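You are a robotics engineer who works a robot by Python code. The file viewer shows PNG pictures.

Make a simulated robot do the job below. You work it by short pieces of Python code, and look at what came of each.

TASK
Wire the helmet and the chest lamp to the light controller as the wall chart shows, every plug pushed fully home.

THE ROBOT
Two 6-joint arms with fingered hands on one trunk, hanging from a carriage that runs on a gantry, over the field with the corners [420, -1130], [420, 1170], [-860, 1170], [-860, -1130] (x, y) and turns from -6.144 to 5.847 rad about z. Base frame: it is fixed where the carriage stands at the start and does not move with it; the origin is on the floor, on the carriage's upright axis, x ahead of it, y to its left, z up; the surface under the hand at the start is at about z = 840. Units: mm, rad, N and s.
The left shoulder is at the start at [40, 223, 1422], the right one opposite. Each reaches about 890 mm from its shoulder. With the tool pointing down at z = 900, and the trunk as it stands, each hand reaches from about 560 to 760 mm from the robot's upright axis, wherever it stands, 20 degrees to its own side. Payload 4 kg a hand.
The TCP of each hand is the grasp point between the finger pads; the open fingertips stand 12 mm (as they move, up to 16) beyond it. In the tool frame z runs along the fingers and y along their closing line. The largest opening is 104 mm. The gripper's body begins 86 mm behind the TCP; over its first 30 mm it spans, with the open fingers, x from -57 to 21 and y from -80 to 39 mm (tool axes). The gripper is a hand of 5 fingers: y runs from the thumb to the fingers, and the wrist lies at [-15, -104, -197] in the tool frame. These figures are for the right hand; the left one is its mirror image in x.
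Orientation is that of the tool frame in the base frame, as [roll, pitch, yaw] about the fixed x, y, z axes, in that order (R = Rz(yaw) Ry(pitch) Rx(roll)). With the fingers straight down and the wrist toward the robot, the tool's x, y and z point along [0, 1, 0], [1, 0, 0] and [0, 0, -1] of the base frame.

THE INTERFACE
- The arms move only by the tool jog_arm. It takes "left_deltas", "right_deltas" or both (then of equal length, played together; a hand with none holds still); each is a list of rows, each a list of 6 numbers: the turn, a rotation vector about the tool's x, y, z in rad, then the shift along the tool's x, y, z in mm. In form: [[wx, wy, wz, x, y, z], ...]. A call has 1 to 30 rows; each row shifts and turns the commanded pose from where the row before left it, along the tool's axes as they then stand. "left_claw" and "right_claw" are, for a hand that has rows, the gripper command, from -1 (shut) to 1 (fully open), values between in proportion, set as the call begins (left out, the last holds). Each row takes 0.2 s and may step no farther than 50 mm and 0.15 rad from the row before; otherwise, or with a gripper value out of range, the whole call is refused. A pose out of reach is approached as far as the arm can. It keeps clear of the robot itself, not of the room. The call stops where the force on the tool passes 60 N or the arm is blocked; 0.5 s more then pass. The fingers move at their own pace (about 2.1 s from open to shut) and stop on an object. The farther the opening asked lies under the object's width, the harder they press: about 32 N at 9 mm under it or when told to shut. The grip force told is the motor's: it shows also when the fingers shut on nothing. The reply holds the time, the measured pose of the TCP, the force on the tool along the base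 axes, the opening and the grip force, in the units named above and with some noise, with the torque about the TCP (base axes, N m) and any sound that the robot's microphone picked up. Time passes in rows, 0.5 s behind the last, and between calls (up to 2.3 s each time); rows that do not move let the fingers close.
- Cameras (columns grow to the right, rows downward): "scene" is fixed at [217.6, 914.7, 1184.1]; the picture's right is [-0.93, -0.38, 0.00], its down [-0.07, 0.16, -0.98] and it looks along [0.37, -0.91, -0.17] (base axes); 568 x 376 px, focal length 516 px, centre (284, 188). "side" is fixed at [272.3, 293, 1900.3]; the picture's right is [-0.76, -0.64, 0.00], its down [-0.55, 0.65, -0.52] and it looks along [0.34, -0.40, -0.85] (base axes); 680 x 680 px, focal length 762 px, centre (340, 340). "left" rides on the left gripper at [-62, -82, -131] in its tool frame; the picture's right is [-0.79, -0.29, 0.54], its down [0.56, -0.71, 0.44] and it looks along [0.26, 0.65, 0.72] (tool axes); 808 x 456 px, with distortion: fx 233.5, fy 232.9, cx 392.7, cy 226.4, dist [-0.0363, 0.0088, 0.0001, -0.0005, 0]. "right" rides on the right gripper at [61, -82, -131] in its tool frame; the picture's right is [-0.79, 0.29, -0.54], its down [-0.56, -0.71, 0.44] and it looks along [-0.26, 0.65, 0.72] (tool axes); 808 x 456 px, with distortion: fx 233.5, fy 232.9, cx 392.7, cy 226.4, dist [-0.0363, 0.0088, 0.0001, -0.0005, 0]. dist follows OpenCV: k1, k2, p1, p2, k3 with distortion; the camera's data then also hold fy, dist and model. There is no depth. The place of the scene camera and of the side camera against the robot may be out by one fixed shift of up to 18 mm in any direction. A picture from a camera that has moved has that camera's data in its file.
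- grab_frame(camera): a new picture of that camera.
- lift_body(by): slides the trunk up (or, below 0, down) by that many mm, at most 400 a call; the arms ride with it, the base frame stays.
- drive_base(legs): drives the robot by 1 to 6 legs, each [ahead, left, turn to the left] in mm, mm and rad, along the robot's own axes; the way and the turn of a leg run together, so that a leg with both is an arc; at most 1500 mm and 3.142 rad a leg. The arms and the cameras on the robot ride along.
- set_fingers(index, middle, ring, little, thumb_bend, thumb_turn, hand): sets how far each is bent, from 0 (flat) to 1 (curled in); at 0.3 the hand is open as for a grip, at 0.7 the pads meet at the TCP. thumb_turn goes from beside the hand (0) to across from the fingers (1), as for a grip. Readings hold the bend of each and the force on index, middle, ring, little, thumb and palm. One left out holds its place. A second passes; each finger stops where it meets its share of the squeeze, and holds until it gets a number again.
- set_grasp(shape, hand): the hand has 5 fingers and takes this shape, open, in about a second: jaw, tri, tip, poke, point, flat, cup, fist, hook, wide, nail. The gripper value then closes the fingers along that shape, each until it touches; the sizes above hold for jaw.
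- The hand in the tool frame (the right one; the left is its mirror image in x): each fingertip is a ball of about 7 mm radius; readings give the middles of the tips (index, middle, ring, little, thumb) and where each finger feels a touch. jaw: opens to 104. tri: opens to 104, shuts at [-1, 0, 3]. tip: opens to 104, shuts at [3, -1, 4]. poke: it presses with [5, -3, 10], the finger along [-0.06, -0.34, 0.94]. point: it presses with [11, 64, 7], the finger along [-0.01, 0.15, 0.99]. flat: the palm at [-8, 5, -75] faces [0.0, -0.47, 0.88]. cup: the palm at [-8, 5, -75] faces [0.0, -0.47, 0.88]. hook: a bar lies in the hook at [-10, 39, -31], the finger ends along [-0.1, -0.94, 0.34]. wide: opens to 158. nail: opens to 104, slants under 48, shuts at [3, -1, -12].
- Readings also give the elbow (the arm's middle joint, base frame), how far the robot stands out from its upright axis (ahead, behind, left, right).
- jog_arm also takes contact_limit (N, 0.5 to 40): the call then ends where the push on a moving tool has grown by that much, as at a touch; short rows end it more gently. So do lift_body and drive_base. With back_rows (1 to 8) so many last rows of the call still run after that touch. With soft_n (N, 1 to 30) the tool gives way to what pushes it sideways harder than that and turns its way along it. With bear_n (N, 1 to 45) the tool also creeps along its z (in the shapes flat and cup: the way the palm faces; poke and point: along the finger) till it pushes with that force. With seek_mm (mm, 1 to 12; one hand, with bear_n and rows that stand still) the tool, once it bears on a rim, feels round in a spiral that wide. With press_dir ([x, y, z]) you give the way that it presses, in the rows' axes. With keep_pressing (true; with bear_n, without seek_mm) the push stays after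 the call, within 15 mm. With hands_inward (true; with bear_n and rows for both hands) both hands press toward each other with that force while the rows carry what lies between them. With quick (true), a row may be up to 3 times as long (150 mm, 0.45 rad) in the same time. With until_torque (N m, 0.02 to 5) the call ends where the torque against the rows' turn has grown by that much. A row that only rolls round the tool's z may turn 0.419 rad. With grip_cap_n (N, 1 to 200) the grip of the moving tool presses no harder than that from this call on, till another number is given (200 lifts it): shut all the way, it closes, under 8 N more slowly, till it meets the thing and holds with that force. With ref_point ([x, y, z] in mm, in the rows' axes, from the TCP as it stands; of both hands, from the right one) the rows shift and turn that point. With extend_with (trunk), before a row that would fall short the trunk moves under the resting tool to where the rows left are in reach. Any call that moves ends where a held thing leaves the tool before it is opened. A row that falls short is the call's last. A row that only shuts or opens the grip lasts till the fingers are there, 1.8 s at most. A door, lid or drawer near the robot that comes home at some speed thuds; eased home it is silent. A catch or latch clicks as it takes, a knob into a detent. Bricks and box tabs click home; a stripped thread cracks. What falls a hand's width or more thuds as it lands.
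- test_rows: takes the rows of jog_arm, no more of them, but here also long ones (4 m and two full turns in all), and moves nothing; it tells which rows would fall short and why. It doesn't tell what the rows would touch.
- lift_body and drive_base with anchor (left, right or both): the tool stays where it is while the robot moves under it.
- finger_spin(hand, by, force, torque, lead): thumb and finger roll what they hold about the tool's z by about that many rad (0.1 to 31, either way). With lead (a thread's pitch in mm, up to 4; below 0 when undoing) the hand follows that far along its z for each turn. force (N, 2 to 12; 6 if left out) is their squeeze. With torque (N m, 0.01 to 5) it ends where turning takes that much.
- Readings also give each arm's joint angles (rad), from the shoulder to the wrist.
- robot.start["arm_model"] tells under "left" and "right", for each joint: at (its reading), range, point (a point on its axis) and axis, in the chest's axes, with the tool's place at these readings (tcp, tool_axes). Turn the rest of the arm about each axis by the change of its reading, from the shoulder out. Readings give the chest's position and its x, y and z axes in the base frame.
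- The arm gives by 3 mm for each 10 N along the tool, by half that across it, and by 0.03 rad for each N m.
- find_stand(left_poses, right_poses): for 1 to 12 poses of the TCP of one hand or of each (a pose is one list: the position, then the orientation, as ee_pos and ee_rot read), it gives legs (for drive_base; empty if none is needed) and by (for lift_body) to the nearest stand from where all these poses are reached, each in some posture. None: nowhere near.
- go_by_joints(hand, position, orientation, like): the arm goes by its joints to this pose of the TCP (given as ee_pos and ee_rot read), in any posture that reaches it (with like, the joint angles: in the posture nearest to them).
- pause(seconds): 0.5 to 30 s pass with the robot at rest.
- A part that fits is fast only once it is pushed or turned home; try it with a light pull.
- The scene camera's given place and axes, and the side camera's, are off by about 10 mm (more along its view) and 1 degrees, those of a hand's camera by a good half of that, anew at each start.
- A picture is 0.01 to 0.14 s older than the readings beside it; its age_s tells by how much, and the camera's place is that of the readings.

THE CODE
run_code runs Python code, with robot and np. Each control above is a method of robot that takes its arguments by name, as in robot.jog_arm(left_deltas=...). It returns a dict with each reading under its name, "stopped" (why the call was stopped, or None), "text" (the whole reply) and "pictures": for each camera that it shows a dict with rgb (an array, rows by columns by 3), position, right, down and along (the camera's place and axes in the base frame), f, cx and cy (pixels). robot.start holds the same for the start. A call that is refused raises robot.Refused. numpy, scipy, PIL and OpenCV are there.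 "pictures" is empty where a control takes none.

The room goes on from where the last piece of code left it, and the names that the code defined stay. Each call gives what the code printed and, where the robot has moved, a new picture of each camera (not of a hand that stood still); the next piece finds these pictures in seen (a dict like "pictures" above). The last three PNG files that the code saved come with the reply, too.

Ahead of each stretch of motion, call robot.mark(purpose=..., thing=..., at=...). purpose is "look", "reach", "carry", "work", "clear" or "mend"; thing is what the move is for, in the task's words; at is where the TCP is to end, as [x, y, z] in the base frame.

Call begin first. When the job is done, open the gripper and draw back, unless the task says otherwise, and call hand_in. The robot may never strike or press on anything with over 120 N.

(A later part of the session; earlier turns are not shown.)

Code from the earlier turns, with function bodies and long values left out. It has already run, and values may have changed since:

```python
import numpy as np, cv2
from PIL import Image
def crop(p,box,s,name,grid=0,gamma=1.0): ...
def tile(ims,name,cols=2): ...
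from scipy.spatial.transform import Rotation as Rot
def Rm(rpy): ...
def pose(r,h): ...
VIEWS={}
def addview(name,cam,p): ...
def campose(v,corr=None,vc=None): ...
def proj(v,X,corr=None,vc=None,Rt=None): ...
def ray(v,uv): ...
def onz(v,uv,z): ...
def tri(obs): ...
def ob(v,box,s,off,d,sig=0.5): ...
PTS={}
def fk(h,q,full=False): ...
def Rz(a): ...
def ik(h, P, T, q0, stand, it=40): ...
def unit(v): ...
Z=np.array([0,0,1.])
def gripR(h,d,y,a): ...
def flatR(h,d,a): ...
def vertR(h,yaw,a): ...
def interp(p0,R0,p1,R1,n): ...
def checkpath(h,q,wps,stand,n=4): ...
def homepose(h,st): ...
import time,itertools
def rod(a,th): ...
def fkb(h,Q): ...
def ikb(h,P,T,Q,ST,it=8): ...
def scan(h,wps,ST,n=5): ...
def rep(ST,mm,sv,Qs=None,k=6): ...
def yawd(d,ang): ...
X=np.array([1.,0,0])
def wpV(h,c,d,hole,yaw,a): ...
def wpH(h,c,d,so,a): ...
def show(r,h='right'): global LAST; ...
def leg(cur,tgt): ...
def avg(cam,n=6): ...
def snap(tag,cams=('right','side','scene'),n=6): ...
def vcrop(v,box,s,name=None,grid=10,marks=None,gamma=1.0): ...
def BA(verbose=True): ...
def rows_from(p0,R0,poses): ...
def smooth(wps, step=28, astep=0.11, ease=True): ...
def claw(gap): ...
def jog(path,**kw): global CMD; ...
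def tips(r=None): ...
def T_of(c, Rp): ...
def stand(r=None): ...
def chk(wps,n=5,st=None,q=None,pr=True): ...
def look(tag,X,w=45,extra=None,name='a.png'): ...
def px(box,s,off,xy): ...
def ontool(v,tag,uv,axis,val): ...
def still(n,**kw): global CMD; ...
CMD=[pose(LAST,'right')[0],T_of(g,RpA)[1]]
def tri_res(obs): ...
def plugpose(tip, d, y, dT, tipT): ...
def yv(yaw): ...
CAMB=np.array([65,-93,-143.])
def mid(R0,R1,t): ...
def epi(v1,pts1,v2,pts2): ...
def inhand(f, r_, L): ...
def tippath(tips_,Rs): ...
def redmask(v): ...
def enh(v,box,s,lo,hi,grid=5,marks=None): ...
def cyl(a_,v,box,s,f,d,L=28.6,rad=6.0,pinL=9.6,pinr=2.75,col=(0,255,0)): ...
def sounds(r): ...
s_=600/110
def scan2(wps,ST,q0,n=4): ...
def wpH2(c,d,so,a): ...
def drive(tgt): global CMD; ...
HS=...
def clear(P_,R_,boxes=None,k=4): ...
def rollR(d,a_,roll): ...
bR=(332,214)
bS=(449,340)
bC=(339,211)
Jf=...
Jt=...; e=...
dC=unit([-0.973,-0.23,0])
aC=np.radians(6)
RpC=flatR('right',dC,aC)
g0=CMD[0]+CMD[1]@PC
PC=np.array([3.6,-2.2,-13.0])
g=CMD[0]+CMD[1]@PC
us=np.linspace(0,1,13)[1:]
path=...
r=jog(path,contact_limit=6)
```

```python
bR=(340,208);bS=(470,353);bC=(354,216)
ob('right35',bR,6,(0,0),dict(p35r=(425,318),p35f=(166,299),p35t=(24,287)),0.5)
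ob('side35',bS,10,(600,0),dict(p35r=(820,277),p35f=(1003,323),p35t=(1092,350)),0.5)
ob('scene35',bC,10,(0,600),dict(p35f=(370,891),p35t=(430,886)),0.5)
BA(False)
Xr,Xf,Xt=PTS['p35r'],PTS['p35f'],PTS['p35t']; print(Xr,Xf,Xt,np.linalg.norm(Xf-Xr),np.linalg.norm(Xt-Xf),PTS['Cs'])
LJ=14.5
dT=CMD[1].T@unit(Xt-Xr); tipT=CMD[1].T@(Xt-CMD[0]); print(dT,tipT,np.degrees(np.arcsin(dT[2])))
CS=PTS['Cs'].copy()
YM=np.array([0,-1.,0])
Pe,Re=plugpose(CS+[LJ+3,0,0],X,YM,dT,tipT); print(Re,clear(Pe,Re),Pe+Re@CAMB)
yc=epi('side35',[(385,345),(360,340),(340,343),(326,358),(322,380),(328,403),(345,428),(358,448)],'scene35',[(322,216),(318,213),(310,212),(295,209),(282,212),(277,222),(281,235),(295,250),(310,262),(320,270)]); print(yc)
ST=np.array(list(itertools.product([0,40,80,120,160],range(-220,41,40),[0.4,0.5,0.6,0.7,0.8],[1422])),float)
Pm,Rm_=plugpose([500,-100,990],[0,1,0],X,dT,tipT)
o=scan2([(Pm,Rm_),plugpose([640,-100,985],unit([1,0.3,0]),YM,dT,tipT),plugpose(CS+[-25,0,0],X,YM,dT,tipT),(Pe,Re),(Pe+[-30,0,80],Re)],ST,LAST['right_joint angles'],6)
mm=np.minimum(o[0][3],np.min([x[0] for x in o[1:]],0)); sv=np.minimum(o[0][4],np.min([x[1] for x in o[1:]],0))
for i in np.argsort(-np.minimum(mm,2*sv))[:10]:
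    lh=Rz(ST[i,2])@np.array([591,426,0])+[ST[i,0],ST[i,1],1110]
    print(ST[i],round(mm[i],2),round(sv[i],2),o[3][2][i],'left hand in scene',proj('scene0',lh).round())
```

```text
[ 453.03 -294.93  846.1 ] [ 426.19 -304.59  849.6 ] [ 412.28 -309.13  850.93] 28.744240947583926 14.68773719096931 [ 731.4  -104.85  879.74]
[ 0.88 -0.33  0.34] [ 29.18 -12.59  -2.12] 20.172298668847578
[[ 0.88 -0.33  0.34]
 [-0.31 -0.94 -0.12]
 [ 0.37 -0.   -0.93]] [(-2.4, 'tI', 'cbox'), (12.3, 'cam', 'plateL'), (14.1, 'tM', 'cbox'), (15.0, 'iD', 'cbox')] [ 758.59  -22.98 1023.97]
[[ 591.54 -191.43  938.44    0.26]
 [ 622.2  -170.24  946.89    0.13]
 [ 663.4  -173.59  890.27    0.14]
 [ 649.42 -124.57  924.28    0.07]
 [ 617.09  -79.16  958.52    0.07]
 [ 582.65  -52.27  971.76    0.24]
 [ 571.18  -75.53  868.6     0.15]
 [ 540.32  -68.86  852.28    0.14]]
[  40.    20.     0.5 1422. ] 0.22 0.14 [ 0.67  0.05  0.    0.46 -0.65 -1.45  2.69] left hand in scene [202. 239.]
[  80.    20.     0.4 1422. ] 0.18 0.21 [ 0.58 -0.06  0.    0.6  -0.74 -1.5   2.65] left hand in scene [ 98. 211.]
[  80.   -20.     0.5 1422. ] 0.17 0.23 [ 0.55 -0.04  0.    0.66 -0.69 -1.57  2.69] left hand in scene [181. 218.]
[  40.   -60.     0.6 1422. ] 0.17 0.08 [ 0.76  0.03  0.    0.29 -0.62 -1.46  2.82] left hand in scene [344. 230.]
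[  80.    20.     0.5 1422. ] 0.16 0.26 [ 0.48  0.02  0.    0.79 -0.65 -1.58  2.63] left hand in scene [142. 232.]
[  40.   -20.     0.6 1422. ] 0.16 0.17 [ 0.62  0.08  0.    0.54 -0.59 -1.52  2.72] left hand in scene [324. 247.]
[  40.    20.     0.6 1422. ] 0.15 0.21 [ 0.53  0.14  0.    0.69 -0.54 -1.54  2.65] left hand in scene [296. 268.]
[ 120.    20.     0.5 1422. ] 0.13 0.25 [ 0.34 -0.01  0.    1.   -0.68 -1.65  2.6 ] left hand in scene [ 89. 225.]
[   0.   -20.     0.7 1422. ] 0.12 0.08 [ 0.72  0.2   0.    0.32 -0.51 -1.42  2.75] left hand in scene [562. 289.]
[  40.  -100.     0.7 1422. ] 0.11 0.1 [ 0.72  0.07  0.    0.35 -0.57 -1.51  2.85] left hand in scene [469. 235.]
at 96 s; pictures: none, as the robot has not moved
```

```python
def yroll(deg): return Rot.from_rotvec(X*np.radians(deg)).as_matrix()@YM
ST=np.array(list(itertools.product([0,40,80,120,160],range(-380,41,40),[0.3,0.4,0.5,0.6,0.7,0.8],[1422])),float)
for roll in (25,30,35,40):
    Pe,Re=plugpose(CS+[LJ+3,0,0],X,yroll(roll),dT,tipT); print(roll,clear(Pe,Re),(Pe+Re@CAMB).round())
    Pm,Rm_=plugpose([500,-130,990],[0,1,0],X,dT,tipT)
    o=scan2([(Pm,Rm_),plugpose([640,-100,985],unit([1,0.3,0]),yroll(roll*0.7),dT,tipT),plugpose(CS+[-25,0,0],X,yroll(roll),dT,tipT),(Pe,Re),(Pe+[-30,0,80],Re)],ST,LAST['right_joint angles'],6)
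    mm=np.minimum(o[0][3],np.min([x[0] for x in o[1:]],0)); sv=np.minimum(o[0][4],np.min([x[1] for x in o[1:]],0))
    for i in np.argsort(-np.minimum(mm,2*sv))[:7]:
        lh=Rz(ST[i,2])@np.array([591,426,0])+[ST[i,0],ST[i,1],1110]
        print('  ',ST[i],round(mm[i],2),round(sv[i],2),o[3][2][i],'left hand in scene',proj('scene0',lh).round())
```

```text
25 [(0.4, 'tI', 'cbox'), (13.6, 'cam', 'plateL'), (15.0, 'iD', 'cbox'), (19.9, 'iD', 'cbase')] [ 759.  -92. 1045.]
   [  40.    20.     0.3 1422. ] 0.25 0.18 [ 0.71 -0.03  0.    0.58 -0.33 -1.32  2.46] left hand in scene [115. 199.]
   [  40.   -20.     0.4 1422. ] 0.21 0.22 [ 0.64  0.    0.    0.7  -0.3  -1.39  2.51] left hand in scene [180. 206.]
   [  80.    20.     0.3 1422. ] 0.19 0.3 [ 0.52 -0.05  0.    0.9  -0.35 -1.45  2.43] left hand in scene [ 75. 196.]
   [  40.    20.     0.4 1422. ] 0.19 0.26 [ 0.58  0.07  0.    0.8  -0.25 -1.42  2.46] left hand in scene [146. 216.]
   [  80.   -20.     0.4 1422. ] 0.19 0.31 [ 0.47 -0.02  0.    0.98 -0.32 -1.51  2.5 ] left hand in scene [135. 202.]
   [   0.   -20.     0.5 1422. ] 0.17 0.15 [ 0.72  0.12  0.    0.54 -0.21 -1.32  2.53] left hand in scene [295. 230.]
   [  80.    20.     0.4 1422. ] 0.17 0.26 [ 0.43  0.05  0.    1.05 -0.26 -1.52  2.45] left hand in scene [ 98. 211.]
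30 [(2.4, 'tI', 'cbox'), (14.8, 'iD', 'cbox'), (15.1, 'cam', 'plateR'), (15.6, 'cam', 'plateL')] [ 759. -106. 1046.]
   [  40.    20.     0.3 1422. ] 0.23 0.2 [ 0.68 -0.    0.    0.66 -0.23 -1.33  2.41] left hand in scene [115. 199.]
   [  80.    20.     0.3 1422. ] 0.21 0.3 [ 0.5  -0.02  0.    0.96 -0.24 -1.46  2.4 ] left hand in scene [ 75. 196.]
   [   0.    20.     0.4 1422. ] 0.2 0.11 [ 0.79  0.11  0.    0.44 -0.15 -1.23  2.43] left hand in scene [198. 222.]
   [  40.   -20.     0.4 1422. ] 0.19 0.25 [ 0.61  0.03  0.    0.79 -0.2  -1.4   2.48] left hand in scene [180. 206.]
   [   0.   -60.     0.5 1422. ] 0.18 0.13 [ 0.76  0.09  0.    0.49 -0.16 -1.28  2.54] left hand in scene [316. 217.]
   [  80.   -20.     0.4 1422. ] 0.17 0.31 [ 0.45  0.    0.    1.04 -0.22 -1.51  2.47] left hand in scene [135. 202.]
   [  40.   -60.     0.4 1422. ] 0.17 0.21 [ 0.67 -0.03  0.    0.67 -0.25 -1.36  2.53] left hand in scene [208. 197.]
35 [(4.4, 'tI', 'cbox'), (13.5, 'cam', 'plateR'), (14.6, 'iD', 'cbox'), (15.4, 'iD', 'cbase')] [ 759. -121. 1045.]
   [  40.    20.     0.3 1422. ] 0.2 0.22 [ 0.65  0.03  0.    0.73 -0.12 -1.34  2.37] left hand in scene [115. 199.]
   [  40.   -20.     0.3 1422. ] 0.19 0.19 [ 0.7  -0.04  0.    0.64 -0.17 -1.31  2.43] left hand in scene [147. 192.]
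   [  40.   -60.     0.4 1422. ] 0.19 0.24 [ 0.64 -0.01  0.    0.76 -0.15 -1.37  2.49] left hand in scene [208. 197.]
   [   0.  -100.     0.5 1422. ] 0.19 0.09 [ 0.82  0.06  0.    0.4  -0.11 -1.21  2.56] left hand in scene [334. 206.]
   [   0.    20.     0.4 1422. ] 0.18 0.14 [ 0.75  0.14  0.    0.54 -0.04 -1.25  2.38] left hand in scene [198. 222.]
   [   0.   -20.     0.4 1422. ] 0.2 0.09 [ 0.82  0.08  0.    0.4  -0.09 -1.2   2.44] left hand in scene [228. 210.]
   [  80.    20.     0.3 1422. ] 0.18 0.3 [ 0.48  0.01  0.    1.02 -0.13 -1.46  2.37] left hand in scene [ 75. 196.]
40 [(6.2, 'tI', 'cbox'), (12.8, 'cam', 'plateR'), (13.5, 'iD', 'cbase'), (14.4, 'iD', 'cbox')] [ 759. -135. 1043.]
   [  40.   -20.     0.3 1422. ] 0.2 0.21 [ 0.67 -0.01  0.    0.7  -0.06 -1.32  2.39] left hand in scene [147. 192.]
   [   0.   -20.     0.4 1422. ] 0.18 0.12 [ 0.78  0.1   0.    0.5   0.02 -1.22  2.39] left hand in scene [228. 210.]
   [  40.    20.     0.3 1422. ] 0.18 0.24 [ 0.63  0.05  0.    0.78 -0.01 -1.35  2.34] left hand in scene [115. 199.]
   [   0.  -180.     0.6 1422. ] 0.17 0.09 [ 0.83  0.07  0.    0.41 -0.02 -1.19  2.63] left hand in scene [436. 202.]
   [   0.  -100.     0.5 1422. ] 0.17 0.14 [ 0.76  0.08  0.    0.53 -0.   -1.24  2.51] left hand in scene [334. 206.]
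   [   0.    20.     0.4 1422. ] 0.17 0.15 [ 0.72  0.17  0.    0.6   0.08 -1.26  2.34] left hand in scene [198. 222.]
   [  40.   -60.     0.4 1422. ] 0.17 0.26 [ 0.61  0.02  0.    0.82 -0.04 -1.37  2.46] left hand in scene [208. 197.]
at 96 s; pictures: none, as the robot has not moved
```

```python
ROLL=35
def yawR(R,ang): return Rz(ang)@R
pc0=CMD[0]+CMD[1]@PC
def at_pinch(c,R): return (np.array(c,float)-R@PC,R)
w1=[CMD,at_pinch(pc0+[0,0,30],CMD[1]),at_pinch([450,-285,965],yawR(CMD[1],-0.9))]
q=chk(w1[1:],6)
st0=stand(); st3=np.array([60,10,0.3,st0[3]])
def ride(P_,R_,s0,s1):
    A=Rz(s1[2]-s0[2]); return A@(P_-s0[[0,1,3]])+s1[[0,1,3]],A@R_
S1=ride(*w1[-1],st0,st3); print(S1[0],S1[1]@dT)
Phov,Rhov=plugpose(CS+[-12,0,0],X,yroll(ROLL),dT,tipT)
w2=[S1,plugpose([560,-75,1000],unit([0.5,0.85,0]),Rz(1.0)@yroll(10),dT,tipT),plugpose([685,-100,975],unit([1,0.12,0]),Rz(0.12)@yroll(30),dT,tipT),plugpose(CS+[-14,0,35],X,yroll(ROLL),dT,tipT),(Phov,Rhov)]
Pe,Re=plugpose(CS+[LJ+3,0,0],X,yroll(ROLL),dT,tipT)
chk(w2[1:]+[(Pe,Re)],6,st3,q)
def helm(P_,R_):
    out=[]
    for n,(x,y,z,r_) in HS.items():
        c_=P_+R_@np.array([x,y,z],float); dz=max(0,c_[2]-972); out.append((round(float(np.linalg.norm([c_[0]-752,c_[1]-94,dz])-90-r_),1),n))
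    return min(out)
path=smooth(w2,step=20,astep=0.1); print(len(path))
for P_,R_ in path[::2]+path[-1:]+[(Pe,Re)]: print((P_+R_@tipT).round(),clear(P_,R_,k=2),helm(P_,R_),round(min((P_+R_@np.array(s[:3]))[2]-s[3] for s in HS.values())))
for n in ['mP','rP','lP','lM','palm','iP']: print(n,(Phov+Rhov@np.array(HS[n][:3])).round())
```

```text
[-0.1   0.21  0.    1.76  0.92 -1.53 -0.64] marg 0.47 sv 0.44 err 0.000 elbow [ 271. -562. 1084.] wrist [ 540. -390. 1041.] cam [ 442. -370. 1015.]
[-0.37  0.07  0.    2.22  0.42 -1.22  0.23] marg 0.29 sv 0.32 err 0.000 elbow [ 170. -585. 1091.] wrist [ 440. -420. 1128.] cam [ 396. -331. 1101.]
[454.52 -70.95 951.66] [-0.57  0.82  0.11]
[-0.07 -0.3   0.    2.   -0.6  -1.43  1.15] marg 0.11 sv 0.32 err 0.000 elbow [ 142.  -93. 1091.] wrist [ 441.  -93. 1184.] cam [ 523.  -45. 1142.]
[ 0.37 -0.08  0.    1.47 -0.3  -1.8   2.19] marg 0.14 sv 0.41 err 0.000 elbow [ 302. -120. 1113.] wrist [ 607.  -84. 1180.] cam [ 692. -103. 1125.]
[ 0.44 -0.02  0.    1.19 -0.15 -1.6   2.36] marg 0.24 sv 0.41 err 0.000 elbow [ 328. -133. 1124.] wrist [ 642.  -98. 1121.] cam [ 724. -122. 1063.]
[ 0.46 -0.02  0.    1.06 -0.15 -1.48  2.38] marg 0.38 sv 0.36 err 0.000 elbow [ 333. -133. 1126.] wrist [ 644.  -98. 1086.] cam [ 726. -122. 1028.]
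[ 0.57 -0.    0.    0.87 -0.14 -1.41  2.38] marg 0.39 sv 0.28 err 0.000 elbow [ 365. -129. 1148.] wrist [ 674.  -98. 1086.] cam [ 756. -122. 1028.]
29
[440. -51. 970.] [(81.6, 'lP', 'rplug'), (84.4, 'rP', 'rplug')] (189.9, 'iP') 964
[455. -54. 979.] [(81.8, 'rP', 'rplug'), (85.2, 'lP', 'rplug')] (188.8, 'iP') 972
[475. -59. 987.] [(81.3, 'rP', 'rplug'), (81.8, 'iP', 'rplug')] (189.6, 'iP') 980
[495. -64. 994.] [(76.3, 'iD', 'rplug'), (77.5, 'iP', 'rplug')] (191.7, 'iP') 986
[517. -69. 998.] [(71.7, 'iD', 'rplug'), (76.5, 'mP', 'rplug')] (194.2, 'iP') 991
[ 540.  -72. 1000.] [(69.8, 'iD', 'rplug'), (75.4, 'mP', 'rplug')] (192.4, 'iD') 993
[ 564.  -76. 1000.] [(68.8, 'iD', 'rplug'), (73.9, 'mP', 'rplug')] (188.6, 'iD') 993
[ 589.  -79. 1000.] [(65.3, 'iD', 'rplug'), (69.6, 'mP', 'rplug')] (168.8, 'tI') 989
[615. -84. 997.] [(63.8, 'iD', 'rplug'), (64.6, 'mP', 'rplug')] (147.0, 'tI') 983
[641. -89. 991.] [(61.0, 'rP', 'rplug'), (61.5, 'mP', 'rplug')] (126.4, 'tI') 975
[666. -95. 984.] [(56.6, 'rP', 'rplug'), (61.4, 'mP', 'rplug')] (109.0, 'tI') 965
[ 687. -100.  974.] [(56.1, 'rP', 'rplug'), (59.1, 'lP', 'rplug')] (96.2, 'tI') 954
[ 710. -103.  941.] [(45.0, 'lP', 'rplug'), (53.3, 'rP', 'rplug')] (86.6, 'tI') 920
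[ 719. -105.  901.] [(28.2, 'lM', 'rplug'), (40.4, 'tI', 'cbox')] (84.7, 'tI') 879
[ 719. -105.  880.] [(24.4, 'lM', 'rplug'), (27.2, 'lP', 'ctrl')] (84.4, 'tI') 857
[ 719. -105.  880.] [(24.4, 'lM', 'rplug'), (27.2, 'lP', 'ctrl')] (84.4, 'tI') 857
[ 749. -105.  880.] [(4.4, 'tI', 'cbox'), (13.5, 'cam', 'plateR')] (77.7, 'tI') 857
mP [ 663. -133.  875.]
rP [ 645. -125.  881.]
lP [ 627. -117.  892.]
lM [ 612. -130.  922.]
palm [ 620. -113.  958.]
iP [ 671. -160.  868.]
at 96 s; pictures: none, as the robot has not moved
```

```python
robot.mark(purpose='carry',thing='jack plug of the red chest lamp lead',at=Phov.round().tolist())
r=jog(smooth(w1,step=16,astep=0.09)); ok=not r['stopped']
snap(36)
if ok:
    r=drive((60,10,0.3)); ok=not r['stopped']
if ok:
    path=smooth([CMD]+w2[1:3],step=22,astep=0.1)
    t=robot.test_rows(right_deltas=rows_from(*CMD,path))['text']; print(t)
    if t.startswith('every row'): r=jog(path)
snap(37); look(37,CMD[0]+CMD[1]@(tipT-dT*20),50,{k:PTS[k] for k in ['Cs','Cfl','Cfr']})
```

```text
stopped: None t 98.8
  right_ee_pos [450.1, -283.4, 951.0]
  right_ee_rot [-3.071, -0.47, 2.209]
  right_wrist_force [0.7, 0.3, 0.7]
  right_wrist_torque [-0.01, -0.05, 0.0]
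  right_finger_gap 7.0
  right_finger_force 3.5
  right_shape nail
  right_bend [0.75, 0.98, 1.0, 1.0, 0.5, 1.0]
  right_finger forces [2.8, 0.1, 0.1, 0.0, 2.9, 0.0]
  right_fingertips [[7.0, 7.4, -12.8], [-10.6, -4.0, -54.9], [-27.2, -4.9, -61.4], [-42.0, -8.1, -68.2], [0.0, -14.4, -12.9]]
  right_touch [[4.9, 2.8, -12.6], None, None, None, [2.1, -8.0, -12.0]]
  right_joint angles [-0.372, 0.087, 0.0, 2.224, 0.429, -1.208, 0.239]
  right_elbow [173.8, -587.2, 1089.1]
  right joints allow a turn about the tool's z of [0.349, -2.094]
  robot x, y, heading [54.8, -358.1, 0.698]
  chest position [54.1, -360.5, 1421.9]
  err vs goal [ 0.74 -1.29 -0.66] [ 5.1  -2.63 -0.64] mrad
stopped: None t 101.4
  right_ee_pos [453.9, -76.7, 952.5]
  right_ee_rot [-3.069, -0.468, 1.811]
  right_wrist_force [0.4, -0.5, -0.8]
  right_wrist_torque [-0.02, 0.03, -0.01]
  right_finger_gap 7.1
  right_finger_force 3.6
  right_shape nail
  right_bend [0.75, 0.98, 1.0, 1.0, 0.5, 1.0]
  right_finger forces [2.9, 0.0, 0.1, 0.0, 2.9, 0.0]
  right_fingertips [[7.0, 7.4, -12.8], [-10.6, -4.0, -54.9], [-27.2, -4.9, -61.4], [-42.0, -8.1, -68.2], [0.4, -14.1, -13.5]]
  right_touch [[4.8, 3.3, -12.3], None, None, None, [1.9, -7.6, -11.9]]
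  right_joint angles [-0.372, 0.084, 0.0, 2.224, 0.428, -1.21, 0.237]
  right_elbow [78.1, -252.9, 1090.4]
  robot x, y, heading [56.2, 10.0, 0.298]
  chest position [57.9, 7.1, 1421.5]
right hand would fall short: row 9, 10, 11, 12, 13, 14, 15, 16, 17, 18, 19, 20, 21, 22, 23, 24 (row 9: the arm would meet the robot's body; short by 7.0 mm and 0.07 rad; another posture of the arm reaches the last pose; with extend_with the robot looks for a place from which the rows are in reach)
right fingertips at the last pose, as now bent (base frame): [[656.0, -116.0, 969.0], [630.0, -117.0, 1009.0], [613.0, -113.0, 1013.0], [598.0, -107.0, 1017.0], [655.0, -95.0, 979.0]]
right37 (327, 206, 427, 306) 6.0
side37 (385, 424, 445, 484) 10.0
scene37 (330, 185, 390, 245) 10.0
at 101 s; pictures: scene, right, left, side, a.png
```

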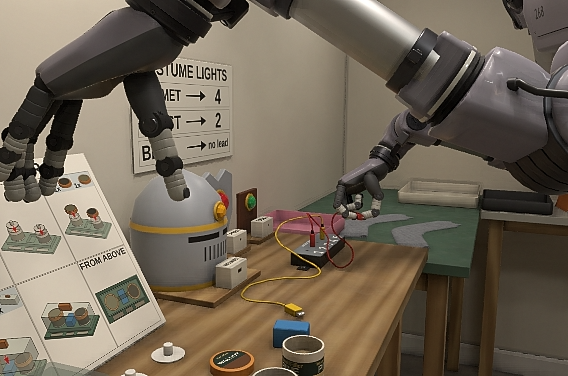

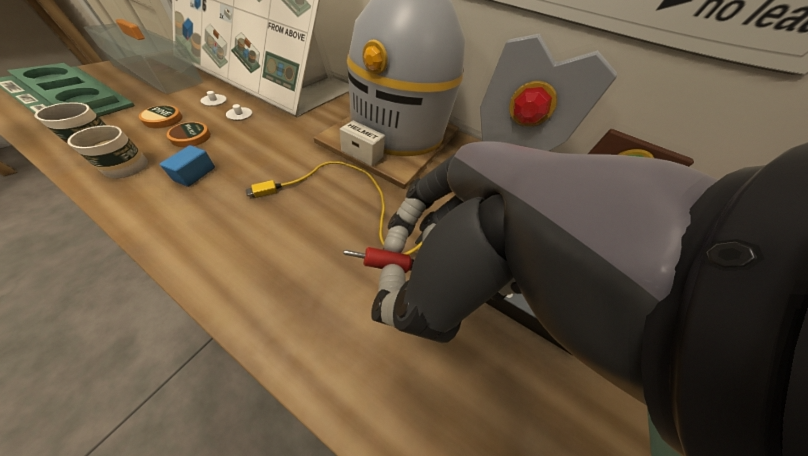

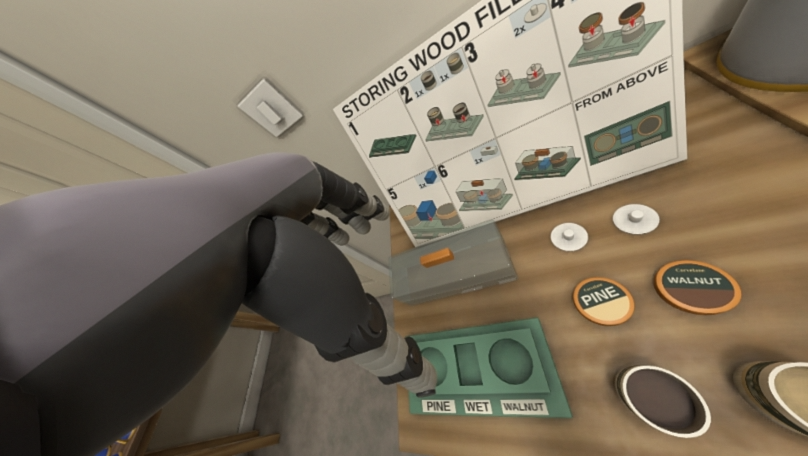

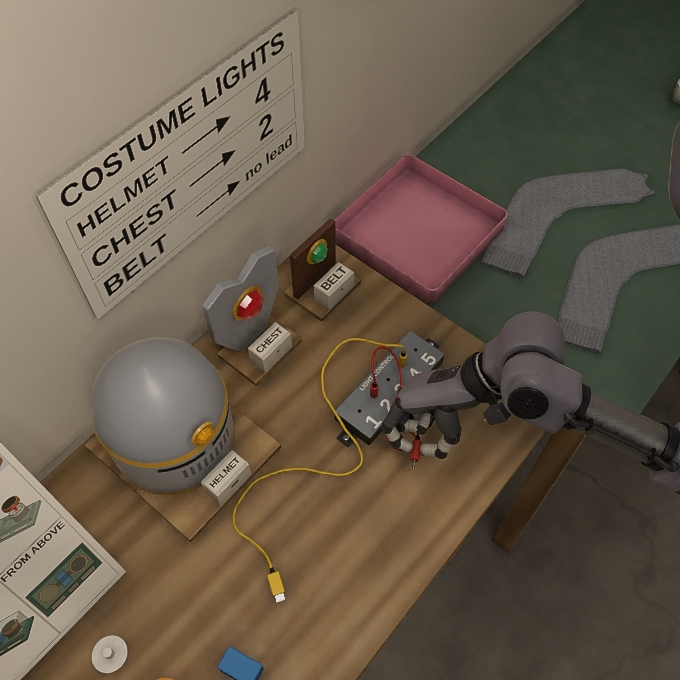

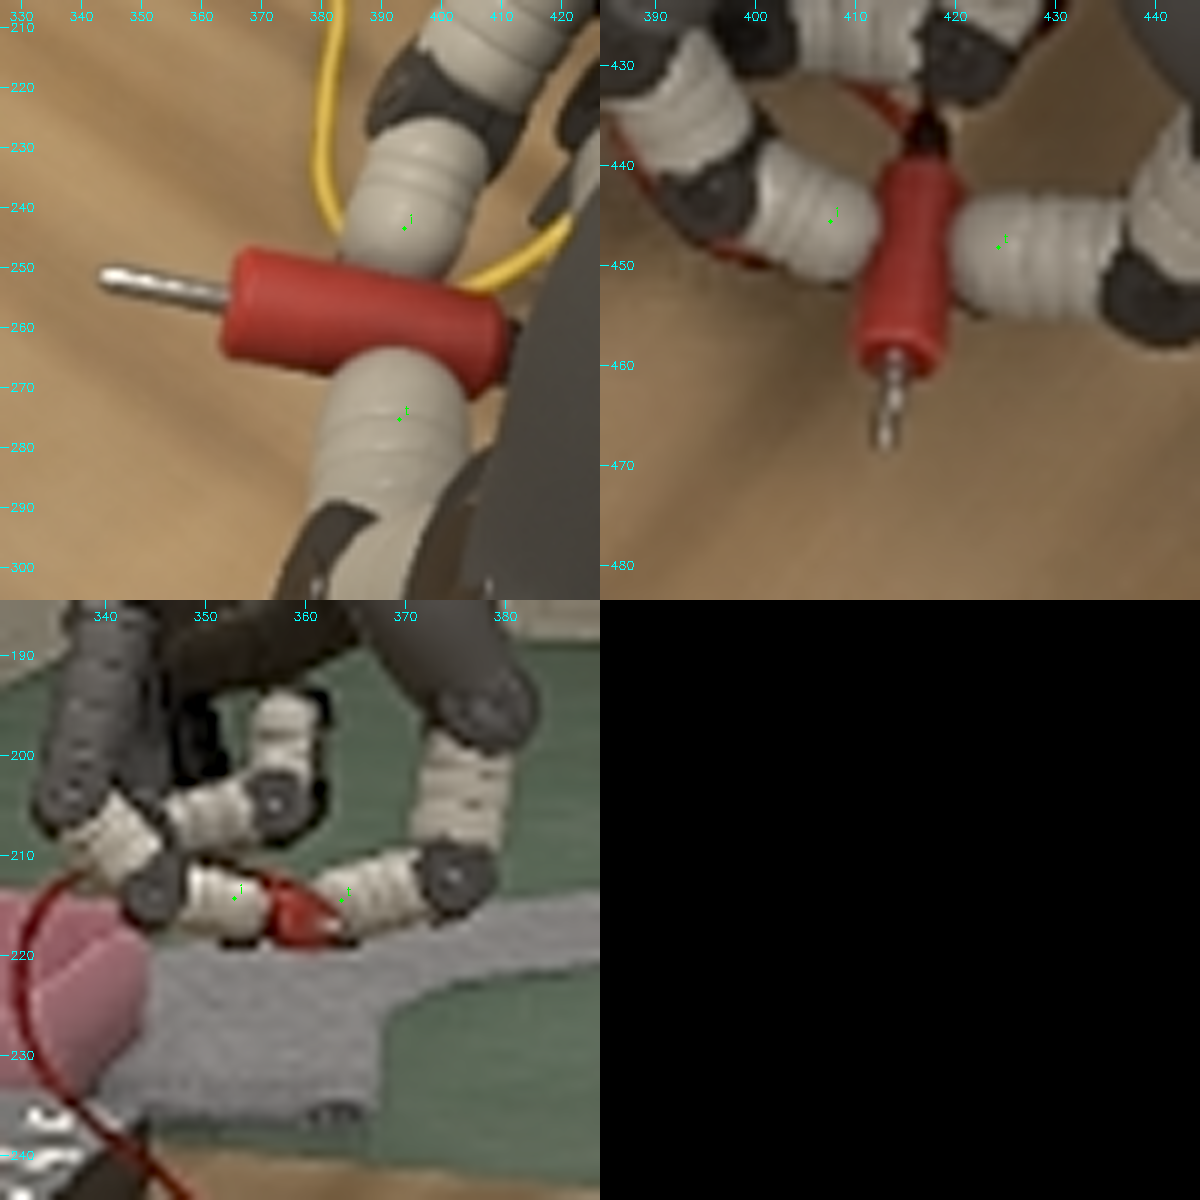

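```python
bR=(327,206);bS=(385,424);bC=(330,185)
ob('right37',bR,6,(0,0),dict(p37r=(490,346),p37f=(236,301),p37t=(99,274)),0.5)
ob('side37',bS,10,(600,0),dict(p37r=(925,168),p37f=(898,358),p37t=(883,448)),0.6)
ob('scene37',bC,10,(0,600),dict(p37f=(312,922),p37t=(336,926)),0.7)
BA(False)
Xr,Xf,Xt=PTS['p37r'],PTS['p37f'],PTS['p37t']; print(Xr,Xf,Xt,np.linalg.norm(Xf-Xr),np.linalg.norm(Xt-Xf))
dT=CMD[1].T@unit(Xt-Xr); tipT=CMD[1].T@(Xt-CMD[0]); print(dT,tipT,np.degrees(np.arcsin(dT[2])))
for roll in (25,30,35):
    Pe,Re=plugpose(CS+[LJ+2,0,0],X,yroll(roll),dT,tipT); print(roll,clear(Pe,Re),(Pe+Re@CAMB).round())
tile([vcrop('right%d'%t,(335,225,425,285),6.5,None,10) for t in (34,35,36,37)],'a.png')
tile([vcrop('side37',(310,320,470,480),4,None,20),vcrop('scene37',(260,170,390,300),4.9,None,20),vcrop('side36',(310,320,520,480),3,None,20),vcrop('scene36',(260,170,410,300),4.2,None,20)],'b.png')
```

```text
[457.13 -89.47 962.43] [443.79 -64.91 965.46] [436.76 -52.43 968.13] 28.107751360683075 14.570153936383615
[ 0.91 -0.23  0.33] [ 30.09 -11.2   -0.77] 19.219515845168594
25 [(5.1, 'tI', 'cbox'), (13.5, 'iD', 'cbox'), (18.9, 'iD', 'cbase'), (20.3, 'cam', 'plateL')] [ 752.  -91. 1047.]
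30 [(6.6, 'tI', 'cbox'), (13.2, 'iD', 'cbox'), (16.1, 'iD', 'cbase'), (21.7, 'cam', 'plateR')] [ 752. -106. 1047.]
35 [(8.1, 'tI', 'cbox'), (12.9, 'iD', 'cbox'), (13.6, 'iD', 'cbase'), (20.3, 'cam', 'plateR')] [ 752. -120. 1047.]
at 101 s; pictures: a.png, b.png
```

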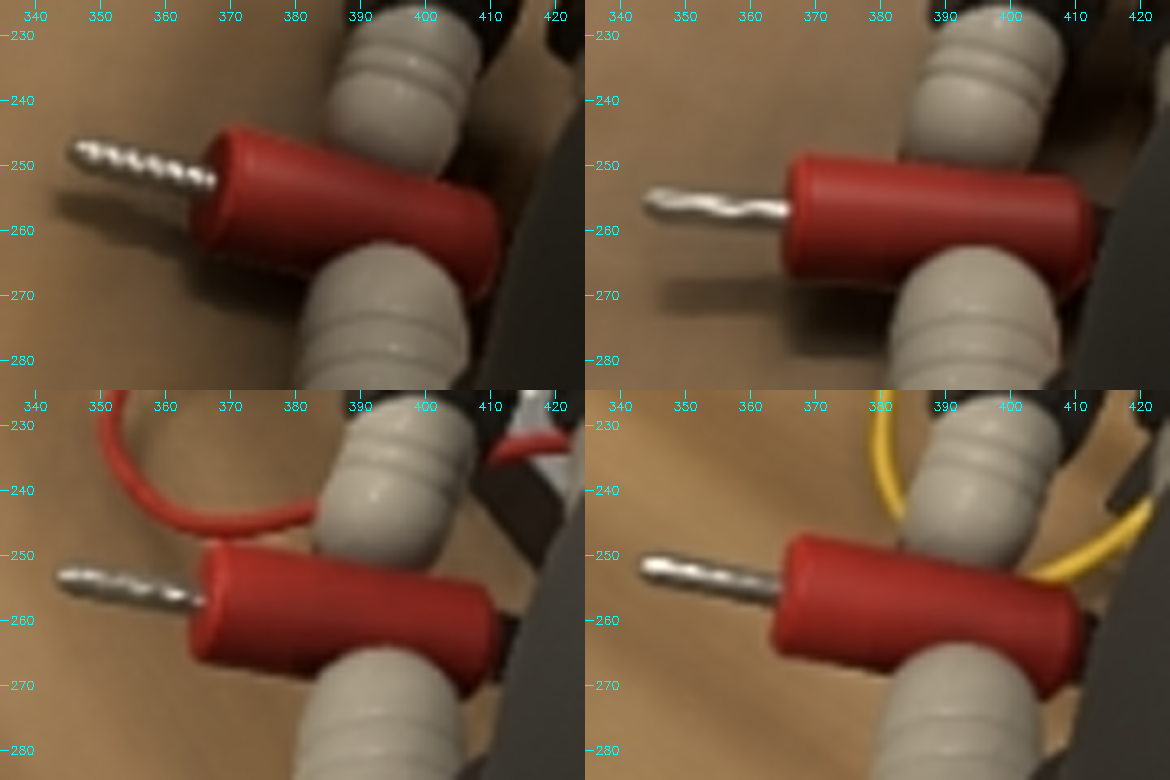

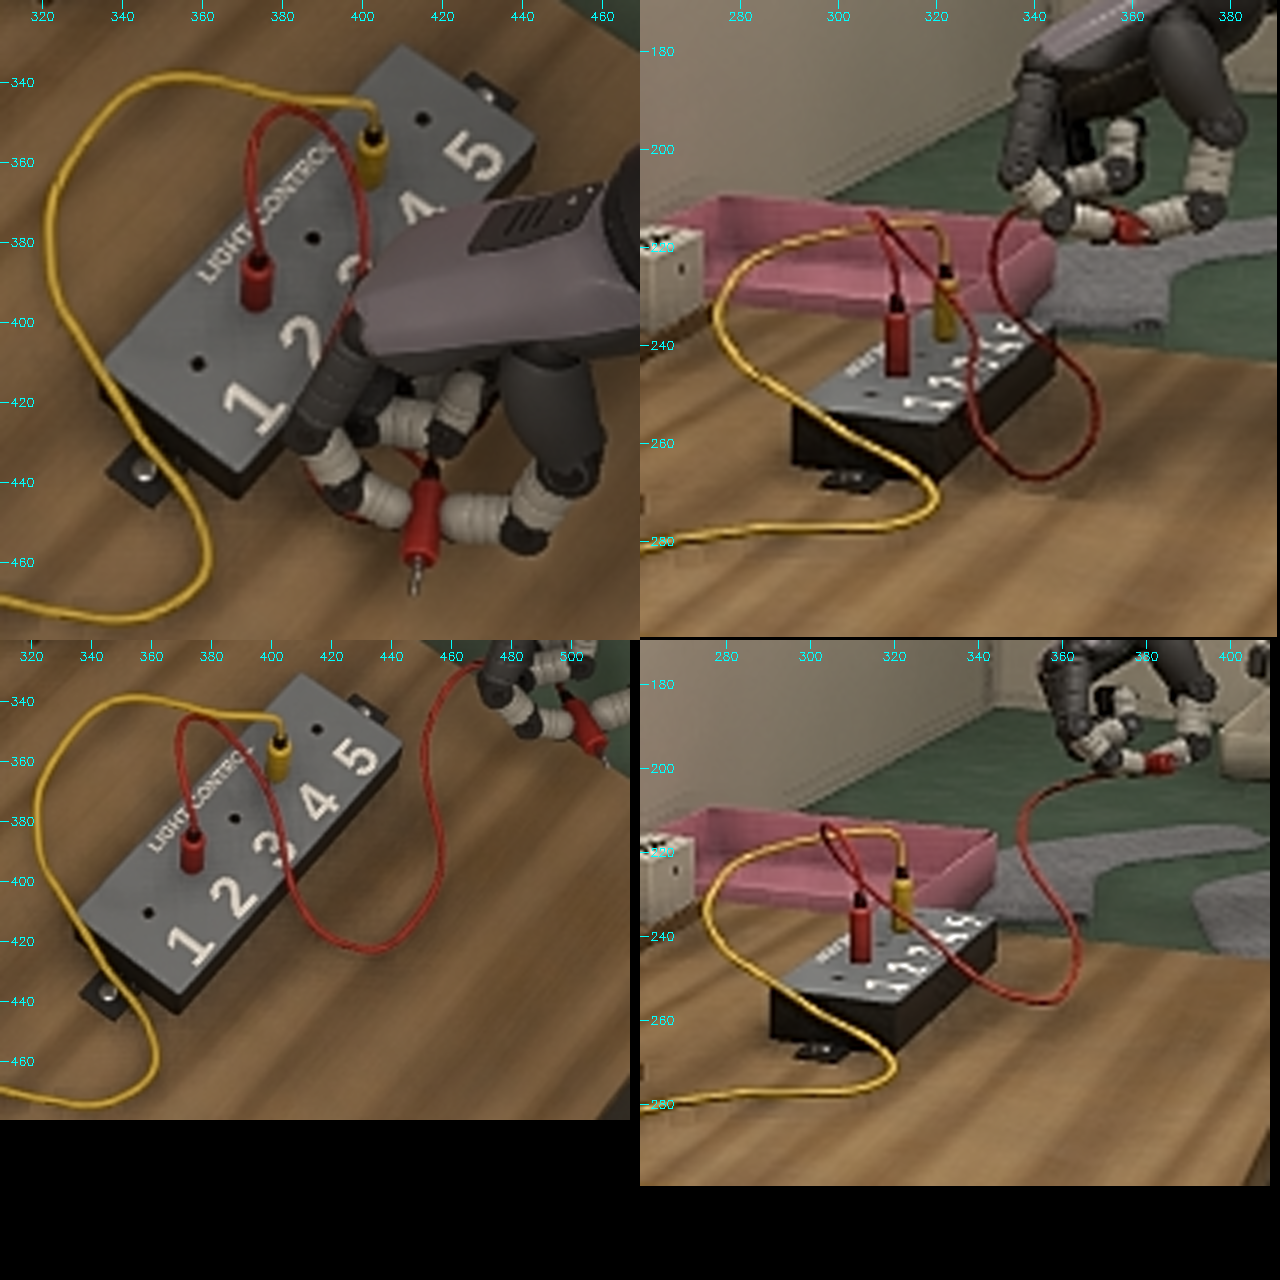

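```python
ROLL=30
Phov,Rhov=plugpose(CS+[-12,0,0],X,yroll(ROLL),dT,tipT); Pe,Re=plugpose(CS+[LJ+3,0,0],X,yroll(ROLL),dT,tipT)
def pp(tip,az,roll): return plugpose(tip,Rz(az)@X,Rz(az)@yroll(roll),dT,tipT)
cands={'a':[pp([545,-90,1005],1.6,10),pp([640,-115,1000],0.8,25),pp([695,-107,965],0.15,30)],
       'b':[pp([560,-110,1005],1.7,15),pp([650,-125,1000],0.9,30),pp([700,-108,965],0.15,30)],
       'c':[pp([560,-75,1005],1.7,15),pp([660,-90,1000],0.9,30),pp([700,-103,965],0.15,30)]}
for k,w in cands.items():
    full=w+[pp(CS+[-14,0,35],0,30),(Phov,Rhov),(Pe,Re)]
    print(k); chk(full,5)
    path=smooth([CMD]+full,step=26,astep=0.13); print(len(path),robot.test_rows(right_deltas=rows_from(*CMD,path[:30]))['text'][:330])
```

```text
a
[-0.08  0.04  0.    2.12  0.02 -1.5   0.65] marg 0.29 sv 0.32 err 0.000 elbow [ 169. -207. 1076.] wrist [ 463. -177. 1192.] cam [ 497.  -89. 1149.]
[ 0.21  0.05  0.    1.79 -0.14 -1.75  1.4 ] marg 0.25 sv 0.35 err 0.000 elbow [ 263. -180. 1092.] wrist [ 557. -152. 1203.] cam [ 635. -107. 1151.]
[ 0.36 -0.04  0.    1.45 -0.24 -1.72  2.07] marg 0.26 sv 0.45 err 0.000 elbow [ 302. -137. 1111.] wrist [ 609. -104. 1170.] cam [ 698. -111. 1116.]
[ 0.43 -0.05  0.    1.18 -0.26 -1.56  2.27] marg 0.32 sv 0.41 err 0.000 elbow [ 321. -128. 1122.] wrist [ 633.  -89. 1120.] cam [ 719. -109. 1066.]
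[ 0.45 -0.04  0.    1.05 -0.26 -1.44  2.3 ] marg 0.35 sv 0.36 err 0.000 elbow [ 325. -129. 1125.] wrist [ 635.  -89. 1085.] cam [ 721. -109. 1031.]
[ 0.56 -0.02  0.    0.87 -0.24 -1.37  2.31] marg 0.36 sv 0.29 err 0.000 elbow [ 358. -125. 1146.] wrist [ 665.  -89. 1085.] cam [ 751. -109. 1031.]
23 every row is in reach
right fingertips at the last pose, as now bent (base frame): [[719.0, -118.0, 875.0], [692.0, -120.0, 914.0], [675.0, -116.0, 918.0], [660.0, -110.0, 922.0], [719.0, -98.0, 886.0]]
b
[-0.    0.2   0.    2.06  0.23 -1.58  0.64] marg 0.30 sv 0.32 err 0.000 elbow [ 211. -252. 1084.] wrist [ 503. -202. 1199.] cam [ 525. -113. 1152.]
[ 0.26  0.15  0.    1.74  0.07 -1.79  1.35] marg 0.22 sv 0.35 err 0.000 elbow [ 288. -211. 1100.] wrist [ 585. -181. 1205.] cam [ 654. -126. 1151.]
[ 0.38 -0.03  0.    1.44 -0.24 -1.72  2.07] marg 0.24 sv 0.44 err 0.000 elbow [ 306. -138. 1113.] wrist [ 614. -105. 1170.] cam [ 703. -112. 1116.]
[ 0.43 -0.05  0.    1.18 -0.26 -1.56  2.27] marg 0.32 sv 0.41 err 0.000 elbow [ 321. -128. 1122.] wrist [ 633.  -89. 1120.] cam [ 719. -109. 1066.]
[ 0.45 -0.04  0.    1.05 -0.26 -1.44  2.3 ] marg 0.35 sv 0.36 err 0.000 elbow [ 325. -129. 1125.] wrist [ 635.  -89. 1085.] cam [ 721. -109. 1031.]
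[ 0.56 -0.02  0.    0.87 -0.24 -1.37  2.31] marg 0.36 sv 0.29 err 0.000 elbow [ 358. -125. 1146.] wrist [ 665.  -89. 1085.] cam [ 751. -109. 1031.]
24 every row is in reach
right fingertips at the last pose, as now bent (base frame): [[719.0, -119.0, 875.0], [692.0, -120.0, 914.0], [675.0, -116.0, 918.0], [660.0, -110.0, 921.0], [719.0, -99.0, 885.0]]
c
[ 0.05  0.05  0.    2.02  0.09 -1.61  0.57] marg 0.31 sv 0.32 err 0.000 elbow [ 211. -197. 1080.] wrist [ 503. -167. 1199.] cam [ 525.  -78. 1152.]
[ 0.32  0.05  0.    1.67 -0.03 -1.77  1.33] marg 0.23 sv 0.37 err 0.000 elbow [ 297. -173. 1104.] wrist [ 595. -146. 1205.] cam [ 664.  -91. 1151.]
[ 0.38 -0.04  0.    1.43 -0.25 -1.71  2.07] marg 0.25 sv 0.47 err 0.000 elbow [ 306. -134. 1114.] wrist [ 614. -100. 1170.] cam [ 703. -107. 1116.]
[ 0.43 -0.05  0.    1.18 -0.26 -1.56  2.27] marg 0.32 sv 0.41 err 0.000 elbow [ 321. -128. 1122.] wrist [ 633.  -89. 1120.] cam [ 719. -109. 1066.]
[ 0.45 -0.04  0.    1.05 -0.26 -1.44  2.3 ] marg 0.35 sv 0.36 err 0.000 elbow [ 325. -129. 1125.] wrist [ 635.  -89. 1085.] cam [ 721. -109. 1031.]
[ 0.56 -0.02  0.    0.87 -0.24 -1.37  2.31] marg 0.36 sv 0.29 err 0.000 elbow [ 358. -125. 1146.] wrist [ 665.  -89. 1085.] cam [ 751. -109. 1031.]
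24 every row is in reach
right fingertips at the last pose, as now bent (base frame): [[719.0, -119.0, 875.0], [692.0, -120.0, 914.0], [675.0, -116.0, 918.0], [660.0, -110.0, 921.0], [719.0, -99.0, 886.0]]
at 101 s; pictures: scene, side
```

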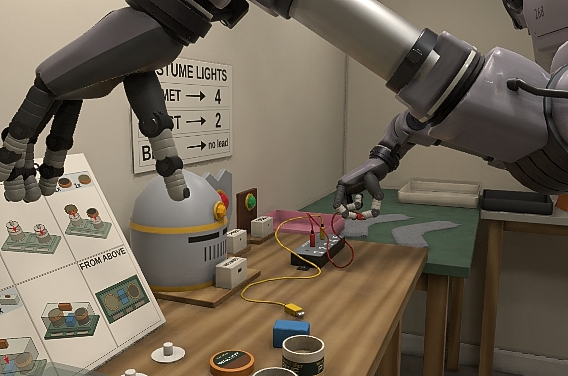

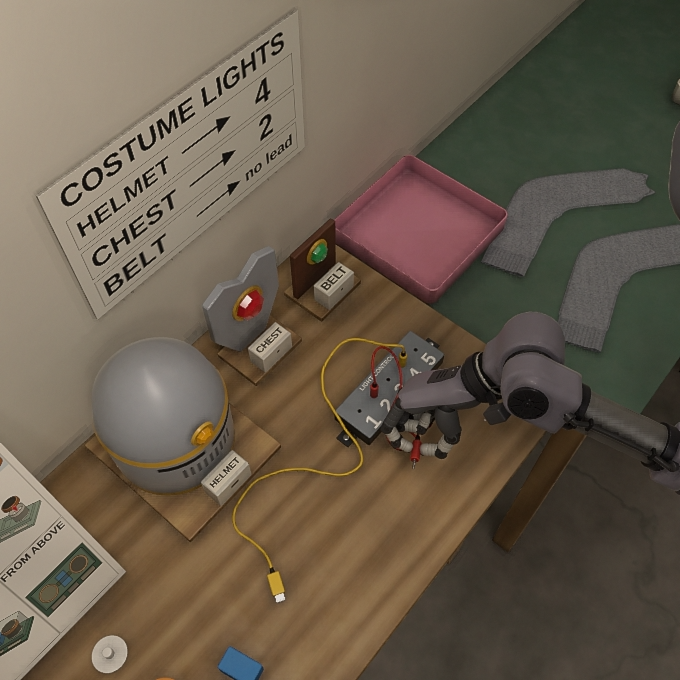

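```python
print(CMD, Phov, Pe, Re, dT, tipT)
Image.fromarray(np.clip(VIEWS['side37']['rgb'],0,255).astype(np.uint8)).save('s.png')
Image.fromarray(np.clip(VIEWS['scene37']['rgb'],0,255).astype(np.uint8)).resize((1136,752)).save('c.png')
Image.fromarray(np.clip(VIEWS['right37']['rgb'],0,255).astype(np.uint8)).save('r.png')
for k in cands: print(k,[(np.round(p,1).tolist(), np.round(p+R@tipT,1).tolist(), np.round(R@dT,2).tolist()) for p,R in cands[k]])
print(LAST['text'])
```

```text
[array([453.72, -75.22, 953.15]), array([[-0.21,  0.96, -0.18],
       [ 0.87,  0.27,  0.42],
       [ 0.45, -0.07, -0.89]])] [ 689.5  -103.13  868.13] [ 719.   -103.13  868.13] [[ 0.91 -0.23  0.33]
 [-0.36 -0.84  0.4 ]
 [ 0.18 -0.49 -0.85]] [ 0.91 -0.23  0.33] [ 30.09 -11.2   -0.77]
a [([548.2, -119.8, 993.5], [545.0, -90.0, 1005.0], [-0.03, 1.0, 0.0]), ([618.7, -136.0, 988.3], [640.0, -115.0, 1000.0], [0.7, 0.72, 0.0]), ([665.2, -109.8, 953.4], [695.0, -107.0, 965.0], [0.99, 0.15, 0.0])]
b [([565.2, -139.5, 993.3], [560.0, -110.0, 1005.0], [-0.13, 0.99, 0.0]), ([630.1, -147.3, 988.4], [650.0, -125.0, 1000.0], [0.62, 0.78, 0.0]), ([670.2, -110.8, 953.4], [700.0, -108.0, 965.0], [0.99, 0.15, 0.0])]
c [([565.2, -104.5, 993.3], [560.0, -75.0, 1005.0], [-0.13, 0.99, 0.0]), ([640.1, -112.3, 988.4], [660.0, -90.0, 1000.0], [0.62, 0.78, 0.0]), ([670.2, -105.8, 953.4], [700.0, -103.0, 965.0], [0.99, 0.15, 0.0])]
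time_s: 101.4
left_ee_pos: [499.6, 586.6, 1116.1]
left_ee_rot: [3.142, 0.001, 1.869]
left_wrist_force: [0.2, 0.0, -0.5]
left_wrist_torque: [-0.01, -0.03, 0.0]
left_finger_gap: 103.8
left_finger_force: 0.0
left_shape: jaw
left_bend: [0.3, 0.3, 0.3, 0.3, 0.3, 0.98]
left_finger forces: [0.0, 0.0, 0.0, 0.0, 0.0, 0.1]
left_fingertips: [[-10.8, 57.7, 2.5], [9.6, 59.3, 3.7], [30.9, 58.8, 0.4], [54.7, 54.8, -17.3], [-0.1, -59.1, 1.4]]
left_joint angles: [0.494, 0.464, 0.0, 1.667, 0.459, -1.504, 0.044]
left_elbow: [147.5, 428.8, 1163.3]
right_ee_pos: [453.9, -76.7, 952.5]
right_ee_rot: [-3.069, -0.468, 1.811]
right_wrist_force: [0.4, -0.5, -0.8]
right_wrist_torque: [-0.02, 0.03, -0.01]
right_finger_gap: 7.1
right_finger_force: 3.6
right_shape: nail
right_bend: [0.75, 0.98, 1.0, 1.0, 0.5, 1.0]
right_finger forces: [2.9, 0.0, 0.1, 0.0, 2.9, 0.0]
right_fingertips: [[7.0, 7.4, -12.8], [-10.6, -4.0, -54.9], [-27.2, -4.9, -61.4], [-42.0, -8.1, -68.2], [0.4, -14.1, -13.5]]
right_touch: [[4.8, 3.3, -12.3], -, -, -, [1.9, -7.6, -11.9]]
right_joint angles: [-0.372, 0.084, 0.0, 2.224, 0.428, -1.21, 0.237]
right_elbow: [78.1, -252.9, 1090.4]
trunk travel left (down, up): [-675.0, 125.0]
robot x, y, heading: [56.2, 10.0, 0.298]
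stands out: [669.0, 118.0, 487.0, 343.0]
chest position: [57.9, 7.1, 1421.5]
chest axes: [[0.9558, 0.2939, 0.0001], [-0.2939, 0.9558, 0.0001], [-0.0001, -0.0001, 1.0]]
at 101 s; pictures: s.png, c.png, r.png
```

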